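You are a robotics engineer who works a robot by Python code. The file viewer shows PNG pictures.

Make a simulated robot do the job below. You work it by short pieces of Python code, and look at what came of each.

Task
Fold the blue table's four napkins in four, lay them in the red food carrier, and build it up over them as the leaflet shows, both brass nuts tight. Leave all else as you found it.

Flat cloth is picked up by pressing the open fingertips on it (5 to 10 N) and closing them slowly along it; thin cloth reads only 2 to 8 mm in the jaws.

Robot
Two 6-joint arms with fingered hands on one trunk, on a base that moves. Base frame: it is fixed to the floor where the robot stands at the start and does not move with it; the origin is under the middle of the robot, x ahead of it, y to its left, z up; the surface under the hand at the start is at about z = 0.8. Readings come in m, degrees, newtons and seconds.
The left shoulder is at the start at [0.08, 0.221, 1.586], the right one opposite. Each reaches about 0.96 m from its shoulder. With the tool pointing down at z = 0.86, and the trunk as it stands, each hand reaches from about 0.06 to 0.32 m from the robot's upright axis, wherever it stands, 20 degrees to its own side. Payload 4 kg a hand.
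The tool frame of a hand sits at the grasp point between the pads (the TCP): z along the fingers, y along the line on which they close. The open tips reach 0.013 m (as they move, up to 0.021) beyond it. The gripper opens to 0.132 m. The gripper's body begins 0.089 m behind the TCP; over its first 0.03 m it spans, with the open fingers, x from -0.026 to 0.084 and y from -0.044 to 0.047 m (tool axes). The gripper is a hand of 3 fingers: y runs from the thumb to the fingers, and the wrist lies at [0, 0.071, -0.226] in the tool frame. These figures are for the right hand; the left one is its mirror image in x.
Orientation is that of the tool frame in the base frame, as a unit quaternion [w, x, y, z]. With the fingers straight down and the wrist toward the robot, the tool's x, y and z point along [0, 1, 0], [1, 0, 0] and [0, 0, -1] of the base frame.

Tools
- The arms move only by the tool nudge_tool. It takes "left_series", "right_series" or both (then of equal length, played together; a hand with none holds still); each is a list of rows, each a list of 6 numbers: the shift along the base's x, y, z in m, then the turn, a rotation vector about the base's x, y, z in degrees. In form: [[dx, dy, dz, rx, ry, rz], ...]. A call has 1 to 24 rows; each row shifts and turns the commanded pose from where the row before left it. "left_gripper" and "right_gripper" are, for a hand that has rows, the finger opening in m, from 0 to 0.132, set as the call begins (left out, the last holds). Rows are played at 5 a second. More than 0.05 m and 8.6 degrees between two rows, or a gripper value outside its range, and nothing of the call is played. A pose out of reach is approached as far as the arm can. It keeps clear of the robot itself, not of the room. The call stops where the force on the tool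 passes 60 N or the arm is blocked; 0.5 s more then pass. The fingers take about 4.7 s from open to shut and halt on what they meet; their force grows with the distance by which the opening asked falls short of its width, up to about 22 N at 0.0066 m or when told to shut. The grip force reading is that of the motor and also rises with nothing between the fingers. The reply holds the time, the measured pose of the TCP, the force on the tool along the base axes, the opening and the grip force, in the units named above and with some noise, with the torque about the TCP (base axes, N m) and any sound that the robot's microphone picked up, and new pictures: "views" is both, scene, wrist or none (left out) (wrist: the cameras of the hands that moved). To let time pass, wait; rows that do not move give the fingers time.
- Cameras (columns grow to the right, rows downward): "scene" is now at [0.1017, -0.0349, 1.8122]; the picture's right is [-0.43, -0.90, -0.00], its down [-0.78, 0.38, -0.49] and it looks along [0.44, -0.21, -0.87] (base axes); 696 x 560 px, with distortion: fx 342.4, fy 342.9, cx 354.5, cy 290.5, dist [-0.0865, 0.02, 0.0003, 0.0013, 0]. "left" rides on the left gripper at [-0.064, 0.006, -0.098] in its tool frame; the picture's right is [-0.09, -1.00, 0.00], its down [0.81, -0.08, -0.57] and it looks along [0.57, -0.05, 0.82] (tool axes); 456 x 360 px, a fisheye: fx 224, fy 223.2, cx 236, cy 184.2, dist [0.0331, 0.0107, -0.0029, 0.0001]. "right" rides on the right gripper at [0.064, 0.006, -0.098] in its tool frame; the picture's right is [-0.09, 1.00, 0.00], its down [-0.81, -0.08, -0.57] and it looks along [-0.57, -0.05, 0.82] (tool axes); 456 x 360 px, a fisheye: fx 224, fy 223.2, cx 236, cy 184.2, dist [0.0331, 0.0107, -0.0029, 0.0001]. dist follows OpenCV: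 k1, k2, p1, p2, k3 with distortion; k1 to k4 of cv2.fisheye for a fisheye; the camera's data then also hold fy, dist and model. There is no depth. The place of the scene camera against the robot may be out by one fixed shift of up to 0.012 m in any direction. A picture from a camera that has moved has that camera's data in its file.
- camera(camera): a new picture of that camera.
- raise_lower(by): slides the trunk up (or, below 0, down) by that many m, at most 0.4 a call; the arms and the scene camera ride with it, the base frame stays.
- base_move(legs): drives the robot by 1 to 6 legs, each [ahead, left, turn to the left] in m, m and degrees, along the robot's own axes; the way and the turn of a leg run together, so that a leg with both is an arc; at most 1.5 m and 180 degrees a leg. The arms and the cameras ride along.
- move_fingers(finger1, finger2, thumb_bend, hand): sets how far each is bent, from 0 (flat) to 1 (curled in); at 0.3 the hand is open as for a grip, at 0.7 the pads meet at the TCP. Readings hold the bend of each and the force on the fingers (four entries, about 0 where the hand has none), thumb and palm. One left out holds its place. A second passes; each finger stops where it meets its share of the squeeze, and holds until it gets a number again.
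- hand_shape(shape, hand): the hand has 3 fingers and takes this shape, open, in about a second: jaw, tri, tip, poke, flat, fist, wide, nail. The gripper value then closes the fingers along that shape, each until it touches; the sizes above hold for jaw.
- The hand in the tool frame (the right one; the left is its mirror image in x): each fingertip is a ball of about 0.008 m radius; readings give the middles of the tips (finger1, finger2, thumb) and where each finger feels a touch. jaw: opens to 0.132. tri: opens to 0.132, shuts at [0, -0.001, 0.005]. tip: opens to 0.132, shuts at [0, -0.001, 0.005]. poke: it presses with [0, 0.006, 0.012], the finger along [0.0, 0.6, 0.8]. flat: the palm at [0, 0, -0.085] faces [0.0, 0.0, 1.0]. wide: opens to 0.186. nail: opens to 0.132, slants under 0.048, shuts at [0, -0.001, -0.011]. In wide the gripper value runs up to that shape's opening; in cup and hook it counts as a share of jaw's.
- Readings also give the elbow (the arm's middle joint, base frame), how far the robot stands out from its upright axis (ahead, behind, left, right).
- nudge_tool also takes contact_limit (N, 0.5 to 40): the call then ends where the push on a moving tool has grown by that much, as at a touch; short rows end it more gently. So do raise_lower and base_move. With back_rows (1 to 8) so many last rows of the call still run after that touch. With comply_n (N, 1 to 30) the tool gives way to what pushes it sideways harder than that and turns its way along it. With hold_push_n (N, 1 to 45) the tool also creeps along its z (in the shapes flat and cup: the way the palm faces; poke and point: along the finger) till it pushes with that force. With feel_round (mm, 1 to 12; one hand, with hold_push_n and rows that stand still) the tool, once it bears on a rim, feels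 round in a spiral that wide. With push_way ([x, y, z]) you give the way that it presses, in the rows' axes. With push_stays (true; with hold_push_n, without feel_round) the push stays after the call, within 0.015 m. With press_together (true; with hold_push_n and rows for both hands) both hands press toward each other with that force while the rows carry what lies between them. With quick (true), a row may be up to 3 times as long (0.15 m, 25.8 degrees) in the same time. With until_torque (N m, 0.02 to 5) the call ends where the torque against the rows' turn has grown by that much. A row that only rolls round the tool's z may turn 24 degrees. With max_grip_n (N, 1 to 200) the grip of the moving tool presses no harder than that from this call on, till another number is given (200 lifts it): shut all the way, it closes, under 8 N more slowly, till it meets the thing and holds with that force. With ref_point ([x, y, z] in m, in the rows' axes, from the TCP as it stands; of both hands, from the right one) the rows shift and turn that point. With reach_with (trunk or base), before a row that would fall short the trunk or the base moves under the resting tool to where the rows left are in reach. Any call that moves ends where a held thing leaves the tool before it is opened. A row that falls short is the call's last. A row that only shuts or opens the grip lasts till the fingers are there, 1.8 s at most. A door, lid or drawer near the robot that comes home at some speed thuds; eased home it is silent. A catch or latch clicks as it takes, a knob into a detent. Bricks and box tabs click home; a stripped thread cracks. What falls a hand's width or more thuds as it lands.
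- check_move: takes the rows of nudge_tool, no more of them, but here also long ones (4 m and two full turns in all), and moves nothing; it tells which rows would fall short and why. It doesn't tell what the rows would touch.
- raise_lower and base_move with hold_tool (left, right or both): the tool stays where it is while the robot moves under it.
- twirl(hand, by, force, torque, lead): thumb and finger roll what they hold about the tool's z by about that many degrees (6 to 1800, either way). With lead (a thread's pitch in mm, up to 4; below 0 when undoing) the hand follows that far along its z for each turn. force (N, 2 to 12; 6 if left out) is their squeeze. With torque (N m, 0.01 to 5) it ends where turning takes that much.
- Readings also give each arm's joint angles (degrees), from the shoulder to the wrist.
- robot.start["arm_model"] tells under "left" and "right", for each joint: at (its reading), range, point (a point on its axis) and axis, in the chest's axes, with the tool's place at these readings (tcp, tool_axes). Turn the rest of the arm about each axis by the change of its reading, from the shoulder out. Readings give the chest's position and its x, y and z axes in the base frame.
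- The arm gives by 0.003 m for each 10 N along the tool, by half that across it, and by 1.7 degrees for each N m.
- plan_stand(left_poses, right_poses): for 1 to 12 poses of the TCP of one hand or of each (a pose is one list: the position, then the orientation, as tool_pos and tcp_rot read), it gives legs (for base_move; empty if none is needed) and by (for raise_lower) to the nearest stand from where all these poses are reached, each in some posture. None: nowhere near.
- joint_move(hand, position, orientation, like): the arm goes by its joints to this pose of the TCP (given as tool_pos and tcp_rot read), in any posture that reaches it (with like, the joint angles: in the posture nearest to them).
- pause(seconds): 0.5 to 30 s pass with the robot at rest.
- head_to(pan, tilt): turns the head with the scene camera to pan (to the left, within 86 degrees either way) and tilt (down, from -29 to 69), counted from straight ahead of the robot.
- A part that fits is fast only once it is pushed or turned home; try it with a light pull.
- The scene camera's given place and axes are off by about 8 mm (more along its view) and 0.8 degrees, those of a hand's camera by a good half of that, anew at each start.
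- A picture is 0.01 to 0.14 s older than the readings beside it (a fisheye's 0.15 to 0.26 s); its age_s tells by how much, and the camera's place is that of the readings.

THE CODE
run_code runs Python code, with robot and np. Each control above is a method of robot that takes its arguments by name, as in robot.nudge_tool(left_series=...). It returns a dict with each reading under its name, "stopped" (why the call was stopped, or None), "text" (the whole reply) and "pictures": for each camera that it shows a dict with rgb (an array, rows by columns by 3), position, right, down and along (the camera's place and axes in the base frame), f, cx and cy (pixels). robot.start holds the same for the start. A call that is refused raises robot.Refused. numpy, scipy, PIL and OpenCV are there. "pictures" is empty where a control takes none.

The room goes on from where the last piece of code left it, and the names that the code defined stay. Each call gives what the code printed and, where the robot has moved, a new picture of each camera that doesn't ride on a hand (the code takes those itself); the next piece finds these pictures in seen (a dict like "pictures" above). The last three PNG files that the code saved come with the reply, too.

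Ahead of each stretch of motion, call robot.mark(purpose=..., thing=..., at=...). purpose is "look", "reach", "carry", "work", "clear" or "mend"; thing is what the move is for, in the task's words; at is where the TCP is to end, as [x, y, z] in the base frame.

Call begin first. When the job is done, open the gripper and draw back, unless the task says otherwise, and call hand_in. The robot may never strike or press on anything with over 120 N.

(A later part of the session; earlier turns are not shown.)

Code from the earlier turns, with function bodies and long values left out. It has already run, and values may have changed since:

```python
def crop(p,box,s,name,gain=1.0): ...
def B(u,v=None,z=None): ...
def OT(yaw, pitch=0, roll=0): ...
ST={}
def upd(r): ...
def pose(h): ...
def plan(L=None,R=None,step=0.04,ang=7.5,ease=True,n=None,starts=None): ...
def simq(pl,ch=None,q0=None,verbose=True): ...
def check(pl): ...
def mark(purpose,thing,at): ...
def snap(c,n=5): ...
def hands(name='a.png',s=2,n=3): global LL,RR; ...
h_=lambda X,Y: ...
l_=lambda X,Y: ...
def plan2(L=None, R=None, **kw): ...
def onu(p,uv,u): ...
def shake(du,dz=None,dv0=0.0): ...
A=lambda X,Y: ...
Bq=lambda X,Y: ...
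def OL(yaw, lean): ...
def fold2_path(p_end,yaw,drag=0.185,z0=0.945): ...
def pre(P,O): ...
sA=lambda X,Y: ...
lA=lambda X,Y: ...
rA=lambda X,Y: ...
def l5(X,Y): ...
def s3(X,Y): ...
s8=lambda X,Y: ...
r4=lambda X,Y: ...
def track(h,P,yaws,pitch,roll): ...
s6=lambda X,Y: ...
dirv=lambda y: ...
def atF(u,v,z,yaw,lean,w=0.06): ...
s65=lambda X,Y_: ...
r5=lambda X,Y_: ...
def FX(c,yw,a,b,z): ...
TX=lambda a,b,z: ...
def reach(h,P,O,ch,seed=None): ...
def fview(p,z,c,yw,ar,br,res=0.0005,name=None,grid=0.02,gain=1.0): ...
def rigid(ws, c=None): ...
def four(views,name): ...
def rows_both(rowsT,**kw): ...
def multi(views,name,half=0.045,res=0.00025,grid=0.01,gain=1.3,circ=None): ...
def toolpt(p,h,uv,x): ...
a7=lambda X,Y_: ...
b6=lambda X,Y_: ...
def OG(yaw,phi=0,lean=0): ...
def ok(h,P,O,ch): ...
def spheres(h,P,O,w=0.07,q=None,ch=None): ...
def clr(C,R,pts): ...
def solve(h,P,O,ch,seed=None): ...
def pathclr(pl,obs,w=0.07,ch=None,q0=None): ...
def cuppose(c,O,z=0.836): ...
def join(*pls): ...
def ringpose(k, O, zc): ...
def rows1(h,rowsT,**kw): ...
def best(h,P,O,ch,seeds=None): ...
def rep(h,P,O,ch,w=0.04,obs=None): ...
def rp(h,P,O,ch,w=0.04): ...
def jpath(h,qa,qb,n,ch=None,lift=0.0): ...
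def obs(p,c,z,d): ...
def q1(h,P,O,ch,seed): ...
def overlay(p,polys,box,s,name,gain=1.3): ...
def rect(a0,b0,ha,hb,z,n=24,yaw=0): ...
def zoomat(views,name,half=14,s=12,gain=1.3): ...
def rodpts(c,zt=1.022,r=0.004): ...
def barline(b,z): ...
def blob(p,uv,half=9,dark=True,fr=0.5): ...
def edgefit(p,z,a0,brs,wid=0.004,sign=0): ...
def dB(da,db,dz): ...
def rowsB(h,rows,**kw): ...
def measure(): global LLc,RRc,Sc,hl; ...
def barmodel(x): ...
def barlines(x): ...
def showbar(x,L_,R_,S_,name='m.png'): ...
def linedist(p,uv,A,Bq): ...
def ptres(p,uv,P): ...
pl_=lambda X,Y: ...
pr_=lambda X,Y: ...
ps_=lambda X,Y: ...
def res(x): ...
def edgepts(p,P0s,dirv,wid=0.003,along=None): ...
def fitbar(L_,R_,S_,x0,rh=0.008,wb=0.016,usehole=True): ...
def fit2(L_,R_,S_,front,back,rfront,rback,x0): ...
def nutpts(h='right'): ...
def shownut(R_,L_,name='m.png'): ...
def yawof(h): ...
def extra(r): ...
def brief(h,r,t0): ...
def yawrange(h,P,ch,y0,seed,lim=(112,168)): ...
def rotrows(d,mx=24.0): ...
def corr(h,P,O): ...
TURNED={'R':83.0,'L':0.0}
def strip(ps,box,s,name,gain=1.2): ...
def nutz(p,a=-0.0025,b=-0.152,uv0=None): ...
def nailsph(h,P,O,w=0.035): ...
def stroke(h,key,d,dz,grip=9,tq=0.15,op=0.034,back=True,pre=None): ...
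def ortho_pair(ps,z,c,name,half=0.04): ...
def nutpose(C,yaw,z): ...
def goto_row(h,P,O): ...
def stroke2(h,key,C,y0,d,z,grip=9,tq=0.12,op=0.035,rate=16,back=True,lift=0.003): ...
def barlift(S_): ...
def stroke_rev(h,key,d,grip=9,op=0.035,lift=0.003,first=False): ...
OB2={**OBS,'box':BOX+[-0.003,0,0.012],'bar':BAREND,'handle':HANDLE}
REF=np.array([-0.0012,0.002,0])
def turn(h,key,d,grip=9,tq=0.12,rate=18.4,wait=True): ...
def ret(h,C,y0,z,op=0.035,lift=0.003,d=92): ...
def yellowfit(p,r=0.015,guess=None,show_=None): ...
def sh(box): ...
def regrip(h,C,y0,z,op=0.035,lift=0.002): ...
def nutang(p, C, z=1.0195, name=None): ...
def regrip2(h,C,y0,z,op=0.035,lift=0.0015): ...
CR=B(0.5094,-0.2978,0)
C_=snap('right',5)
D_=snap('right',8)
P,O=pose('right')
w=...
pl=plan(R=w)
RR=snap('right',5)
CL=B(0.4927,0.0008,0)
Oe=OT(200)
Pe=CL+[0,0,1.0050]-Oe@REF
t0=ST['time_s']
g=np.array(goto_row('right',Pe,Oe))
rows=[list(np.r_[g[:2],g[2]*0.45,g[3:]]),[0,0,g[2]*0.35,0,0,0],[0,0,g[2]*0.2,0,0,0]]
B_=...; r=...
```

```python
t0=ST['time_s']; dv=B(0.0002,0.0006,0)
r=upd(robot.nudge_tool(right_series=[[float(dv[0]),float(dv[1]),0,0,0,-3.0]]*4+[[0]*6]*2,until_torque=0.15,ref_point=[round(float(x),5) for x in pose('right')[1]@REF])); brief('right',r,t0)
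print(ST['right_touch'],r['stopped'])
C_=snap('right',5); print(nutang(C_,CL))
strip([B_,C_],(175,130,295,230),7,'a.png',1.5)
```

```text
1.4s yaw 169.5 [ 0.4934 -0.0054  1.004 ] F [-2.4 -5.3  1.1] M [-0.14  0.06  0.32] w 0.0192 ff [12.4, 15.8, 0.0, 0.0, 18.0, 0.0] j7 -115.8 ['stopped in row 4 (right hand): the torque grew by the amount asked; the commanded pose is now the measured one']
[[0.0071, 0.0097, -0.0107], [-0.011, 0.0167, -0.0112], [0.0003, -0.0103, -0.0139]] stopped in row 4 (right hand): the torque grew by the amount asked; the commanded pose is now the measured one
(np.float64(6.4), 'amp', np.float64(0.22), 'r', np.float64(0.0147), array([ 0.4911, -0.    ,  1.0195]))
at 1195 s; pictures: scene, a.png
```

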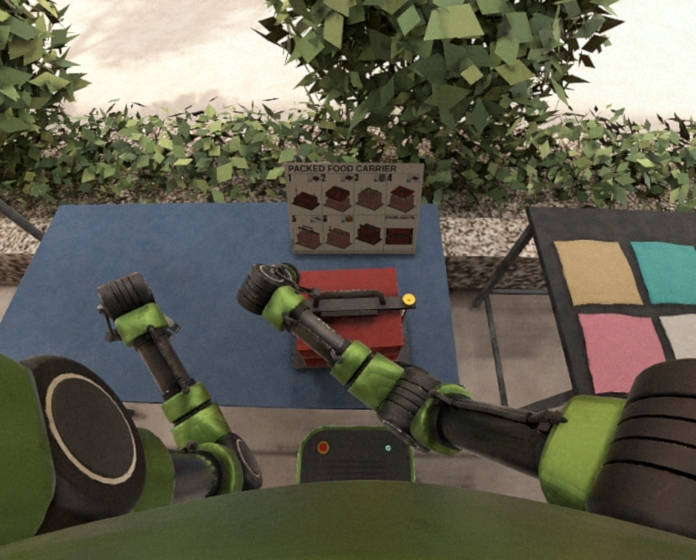

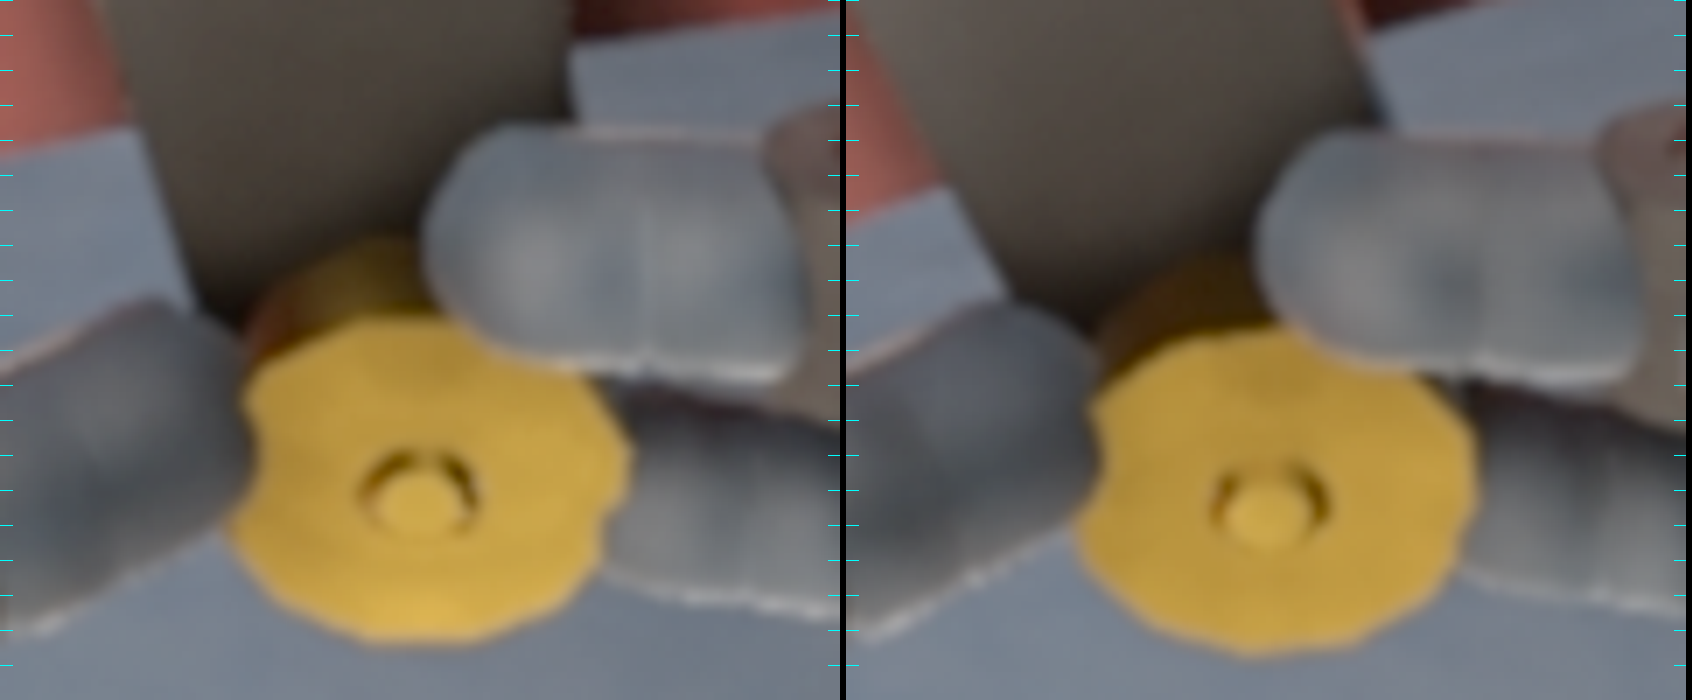

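```python
CL=B(0.4924,0.0028,0)
mark('work','left brass nut',CL+[0,0,1.0047])
r=regrip2('right',CL,186,1.0047)
if not r['stopped']:
    A_=snap('right',4); print(nutang(A_,CL))
    r=turn('right','L',24,grip=200,tq=0.52,rate=3); print('   ',ST['right_touch'],TURNED,r['stopped'],ST['right_grip_force'])
    B_=snap('right',4); print(nutang(B_,CL))
    strip([A_,B_],(175,130,295,230),7,'a.png',1.5)
```

```text
3.3s yaw -174.7 [ 0.4944 -0.0034  1.0057] F [0.  0.3 0. ] M [-0.04 -0.01  0.  ] w 0.0351 ff [0.0, 0.0, 0.0, 0.0, 0.0, 0.1] j7 -131.3 []
0.6s yaw -174.7 [0.4945 0.0017 1.0041] F [-0.5 -0.1 -0.3] M [ 0.01 -0.09  0.01] w 0.0351 ff [0.0, 0.1, 0.0, 0.1, 0.0, 0.0] j7 -130.6 []
(np.float64(7.1), 'amp', np.float64(0.134), 'r', np.float64(0.0148), array([0.4917, 0.0014, 1.0195]))
3.2s yaw 162.1 [ 4.9330e-01 -9.0000e-04  1.0032e+00] F [-1.9 -4.1 -0.6] M [0.01 0.03 0.35] w 0.0208 ff [16.8, 11.6, 0.0, 0.0, 18.9, 0.1] j7 -108.7 []
    [[0.0078, 0.0137, -0.0119], [-0.0075, 0.0159, -0.0112], [-0.0001, -0.0107, -0.0139]] {'R': np.float64(1672.1586182067306), 'L': np.float64(1655.9771217781329)} None 21.5
(np.float64(7.1), 'amp', np.float64(0.235), 'r', np.float64(0.0148), array([4.9100e-01, 1.0000e-04, 1.0195e+00]))
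at 1202 s; pictures: scene, a.png
```

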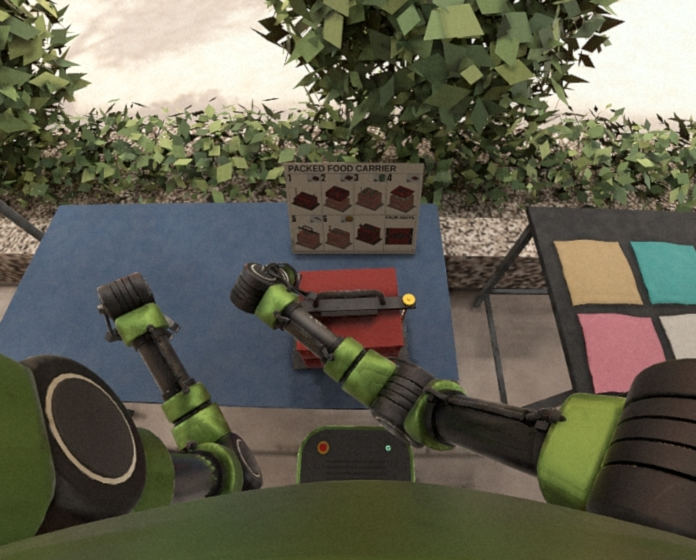

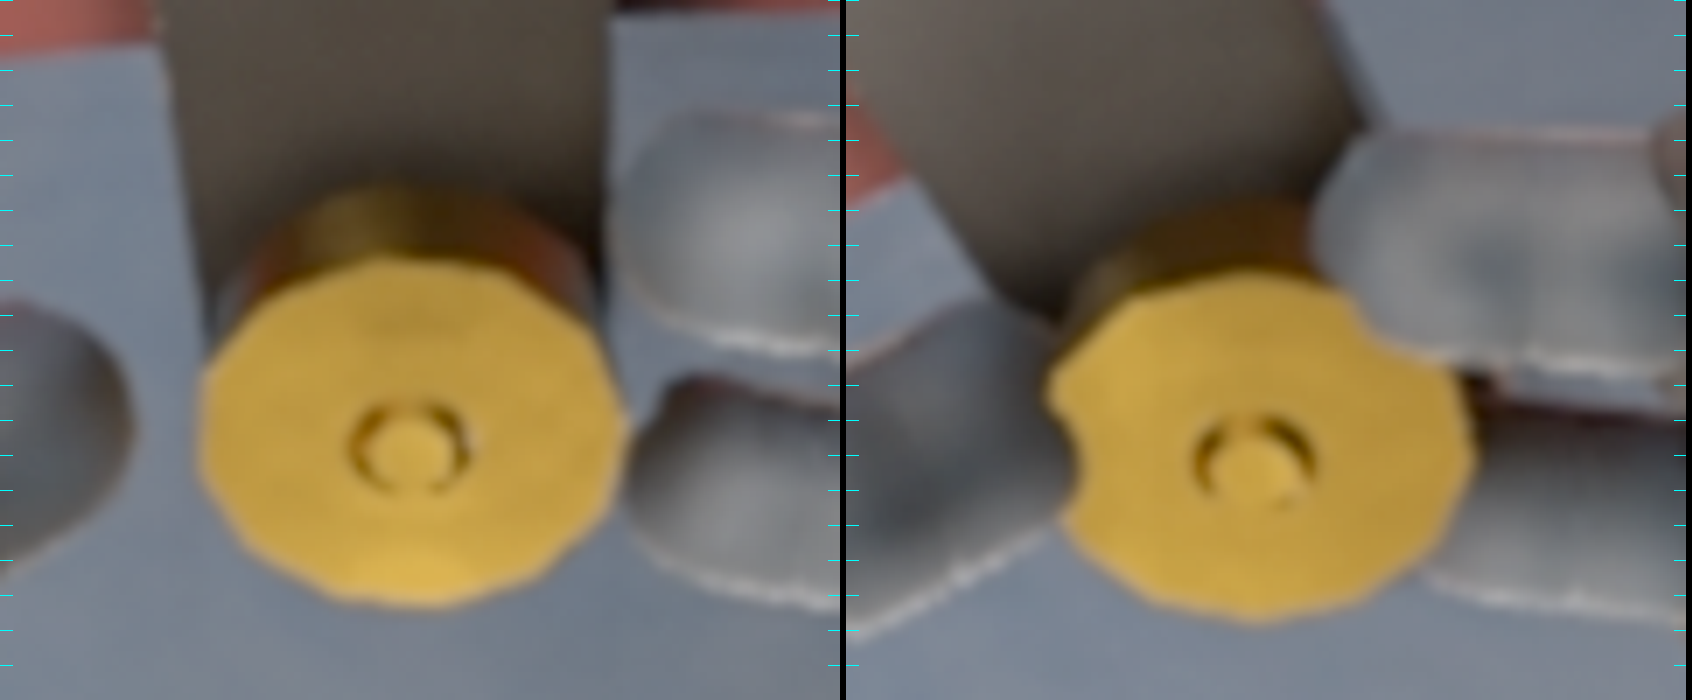

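```python
t0=ST['time_s']
r=upd(robot.nudge_tool(right_series=[[0,0,0.0003,0,0,-3.0]]*3+[[0]*6]*2,until_torque=0.2,ref_point=[round(float(x),5) for x in pose('right')[1]@REF])); brief('right',r,t0)
print(ST['right_touch'],r['stopped'])
C_=snap('right',5); print(nutang(C_,CL))
strip([B_,C_],(175,130,295,230),7,'a.png',1.5)
```

```text
1.4s yaw 153.0 [ 0.4928 -0.0025  1.0037] F [-3.  -6.1 -0.8] M [-0.03 -0.07  0.42] w 0.02 ff [18.6, 12.4, 0.1, 0.1, 18.5, 0.0] j7 -100.9 []
[[0.0076, 0.0122, -0.0121], [-0.0088, 0.0162, -0.0107], [-0.0004, -0.0117, -0.0128]] None
(np.float64(7.4), 'amp', np.float64(0.133), 'r', np.float64(0.0148), array([4.9110e-01, 2.0000e-04, 1.0195e+00]))
at 1204 s; pictures: scene, a.png
```

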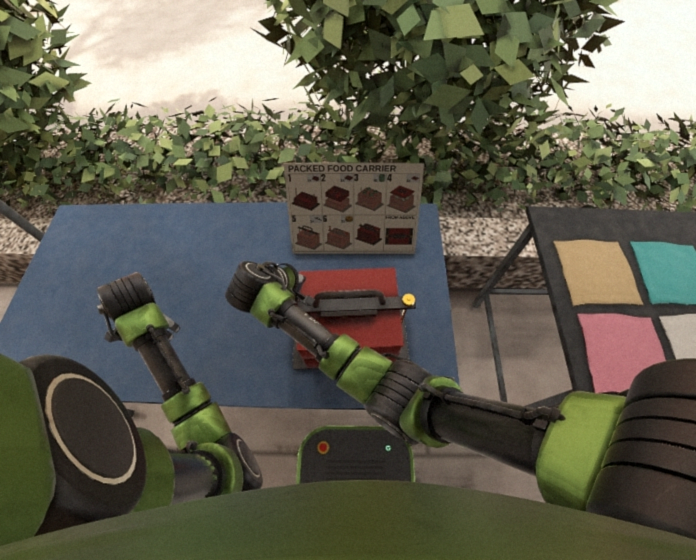

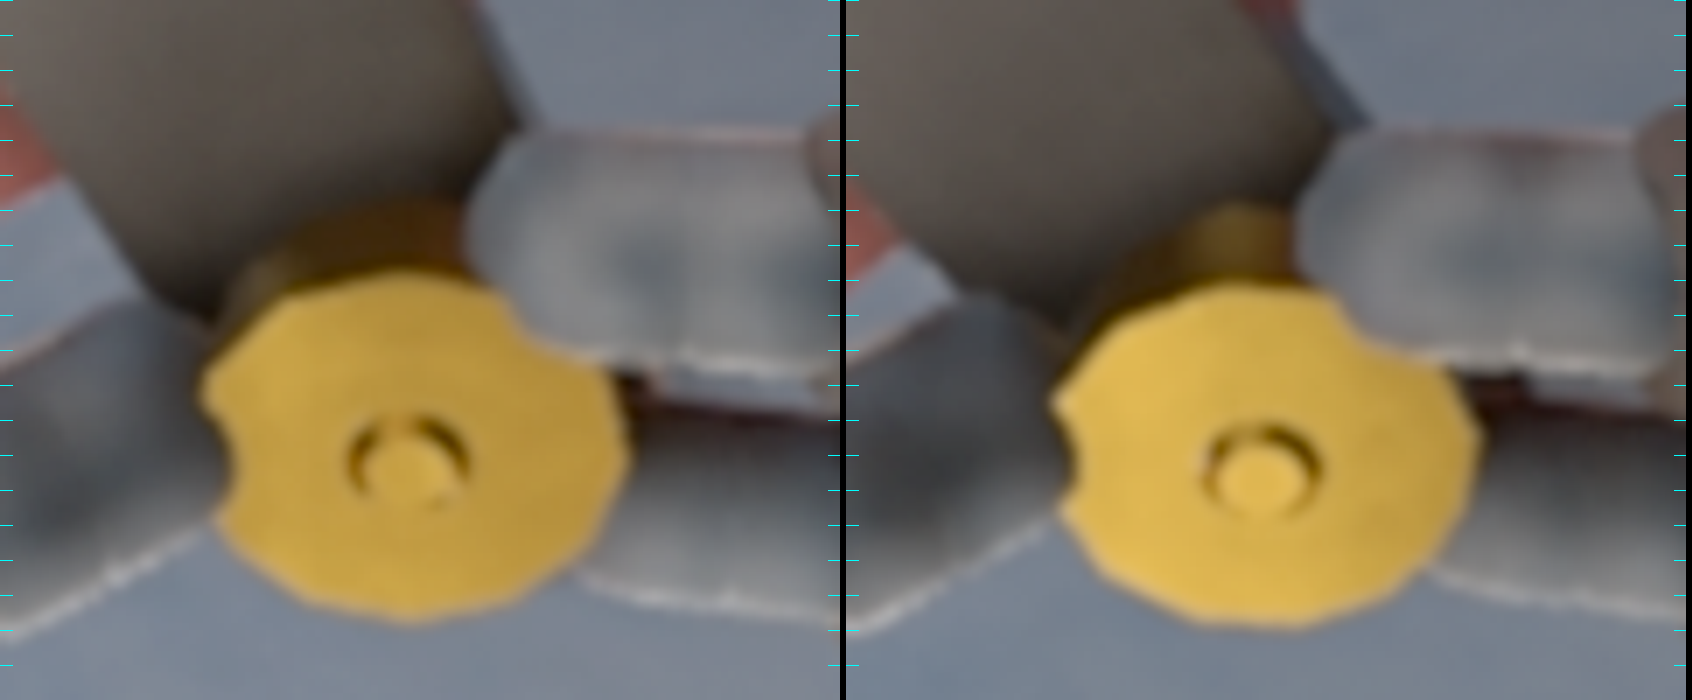

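```python
P,O=pose('right')
w=[(P+[0,0,0.03],O),(P+B(-0.01,0,0.09),O),(B(0.44,-0.08,1.13),OT(156)),(B(0.40,-0.22,1.15),OT(160)),(B(0.40,-0.36,1.15),OT(165))]
pl=plan(R=w); simq(pl); pathclr(pl,OB2,0.045); r=check(pl)
assert 'every row is in reach' in r['text']
mark('clear','red food carrier',w[-1][0]); t0=ST['time_s']
r=upd(robot.nudge_tool(right_series=[[0]*6]+pl['right']['rows']+[[0]*6],right_gripper=0.046)); brief('right',r,t0)
S=snap('scene',8); hands('b.png',2,4)
crop(S,(348-110,305-150,348+110,305+80),5,'a.png',1.2)
```

```text
right n 13 maxerr 0.0000 at 12 min [ -54  -17   73  -41 -107 -158] max [ -13   23  145  -18  -89 -101] end [ -13  -17  145  -18  -91 -158]
{'right': {'leaf': 0.319, 'rod': 0.023, 'box': -0.003, 'bar': -0.004, 'handle': 0.048}}
every row is in reach
right fingertips at the last pose, as now bent (base frame): [[0.297, -0.438, 1.163], [0.303, -0.414, 1.162], [0.331, -0.442, 1.164]]
5.6s yaw 164.6 [ 0.4007 -0.3564  1.1518] F [ 0.6  0.5 -0.4] M [-0.09  0.1  -0.03] w 0.0456 ff [0.0, 0.0, 0.0, 0.0, 0.0, 0.0] j7 -157.1 []
at 1209 s; pictures: scene, b.png, a.png
```

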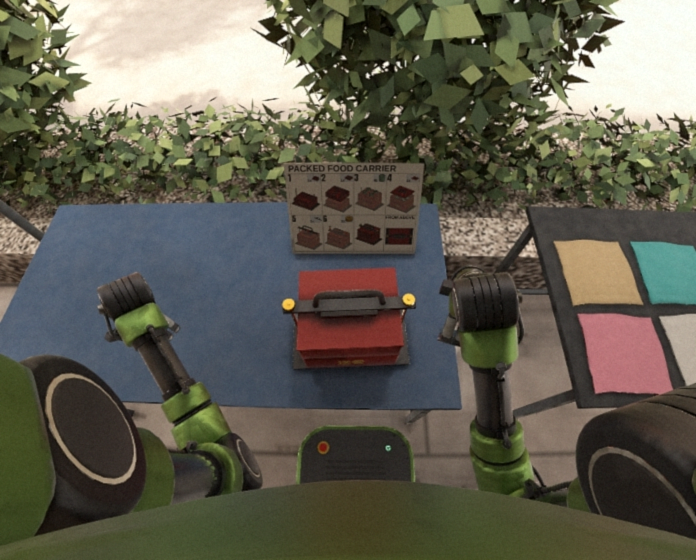

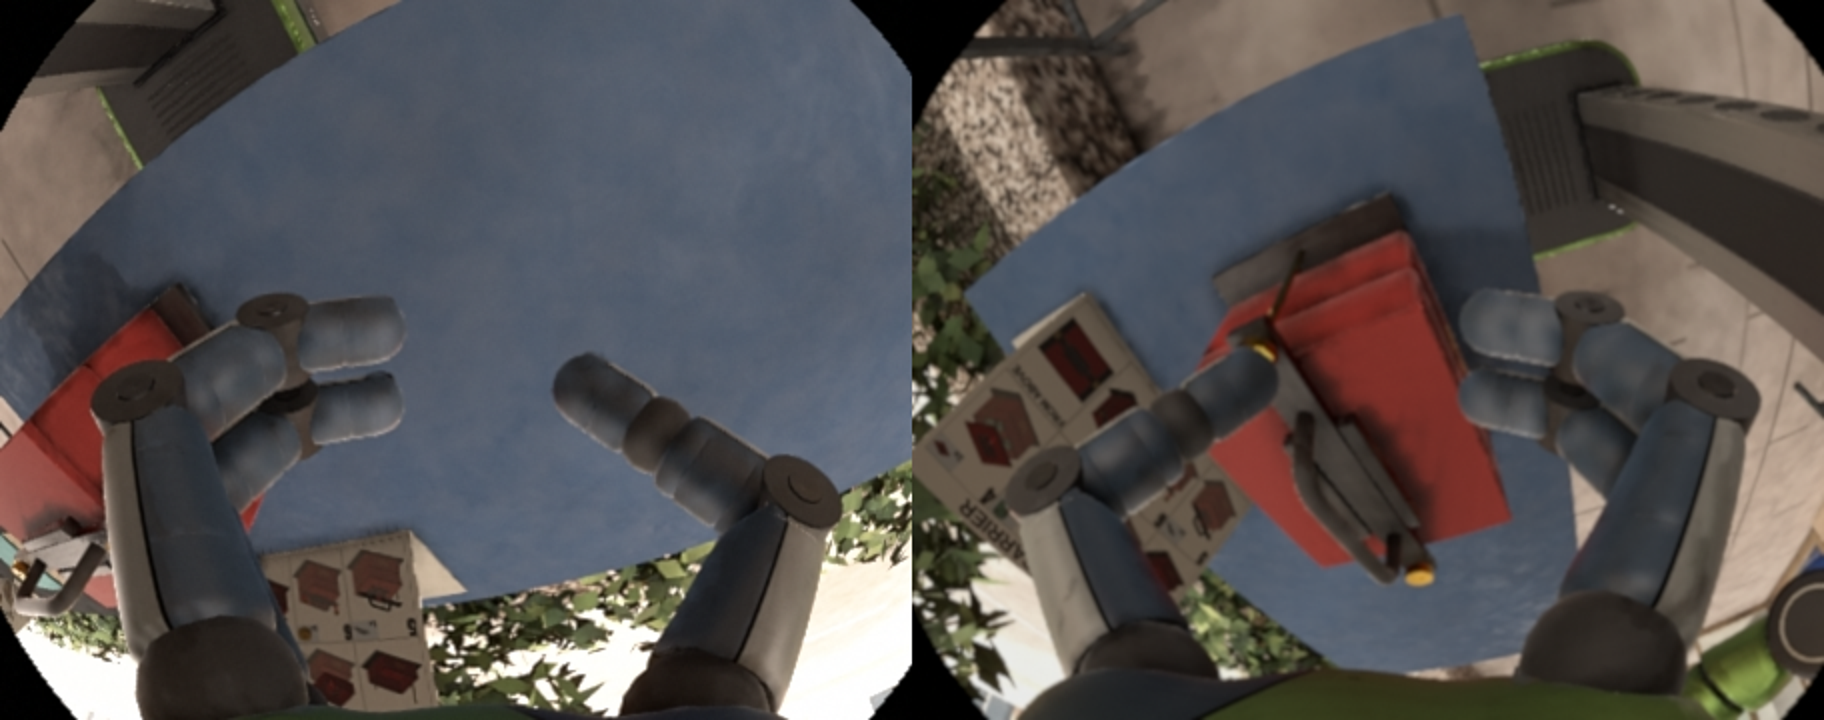

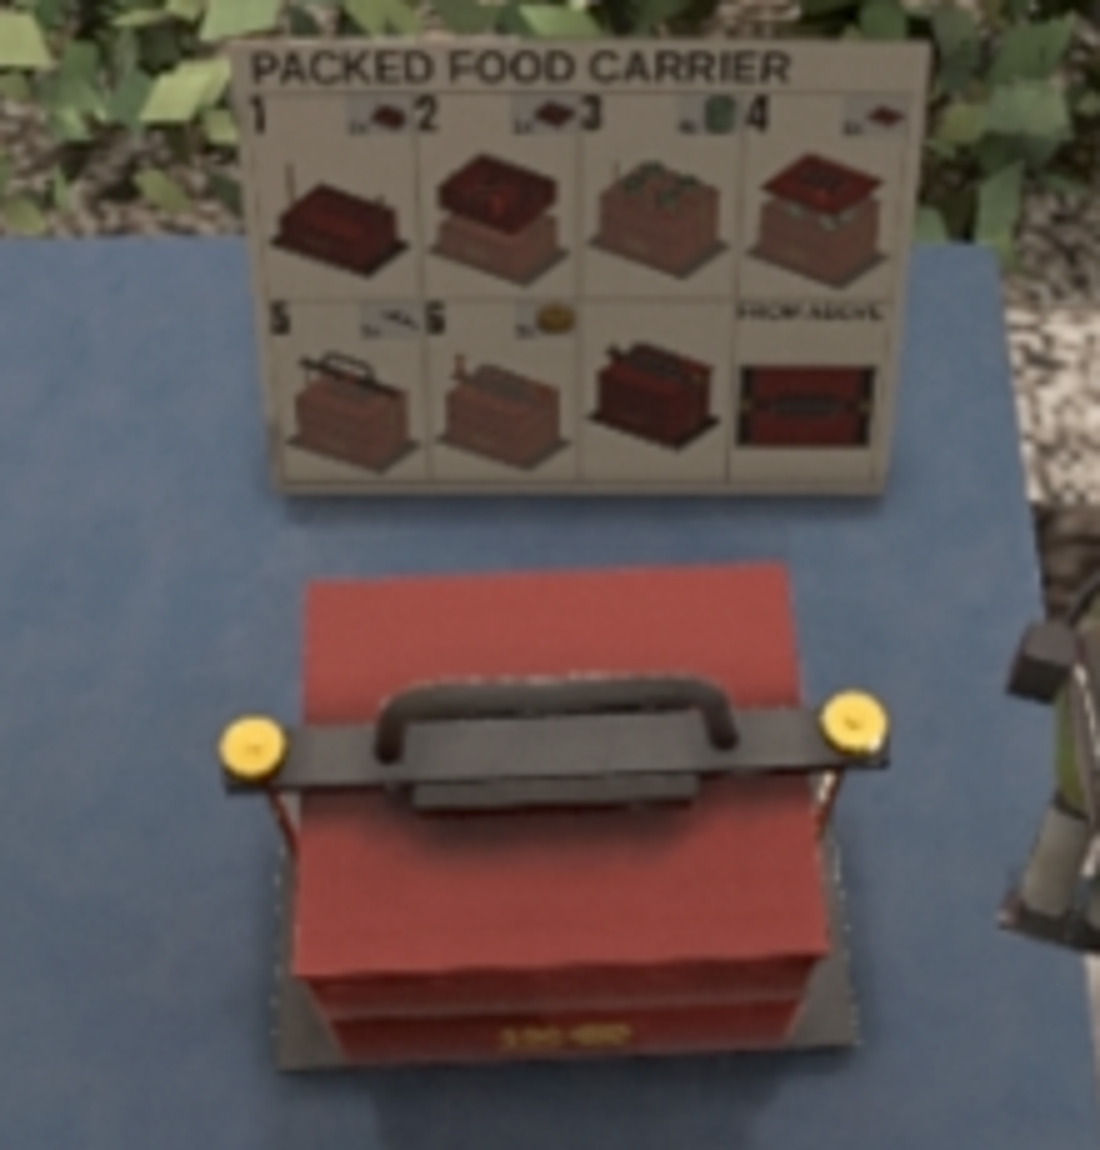

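Request:
hand_in()

```text
Handed in.
```

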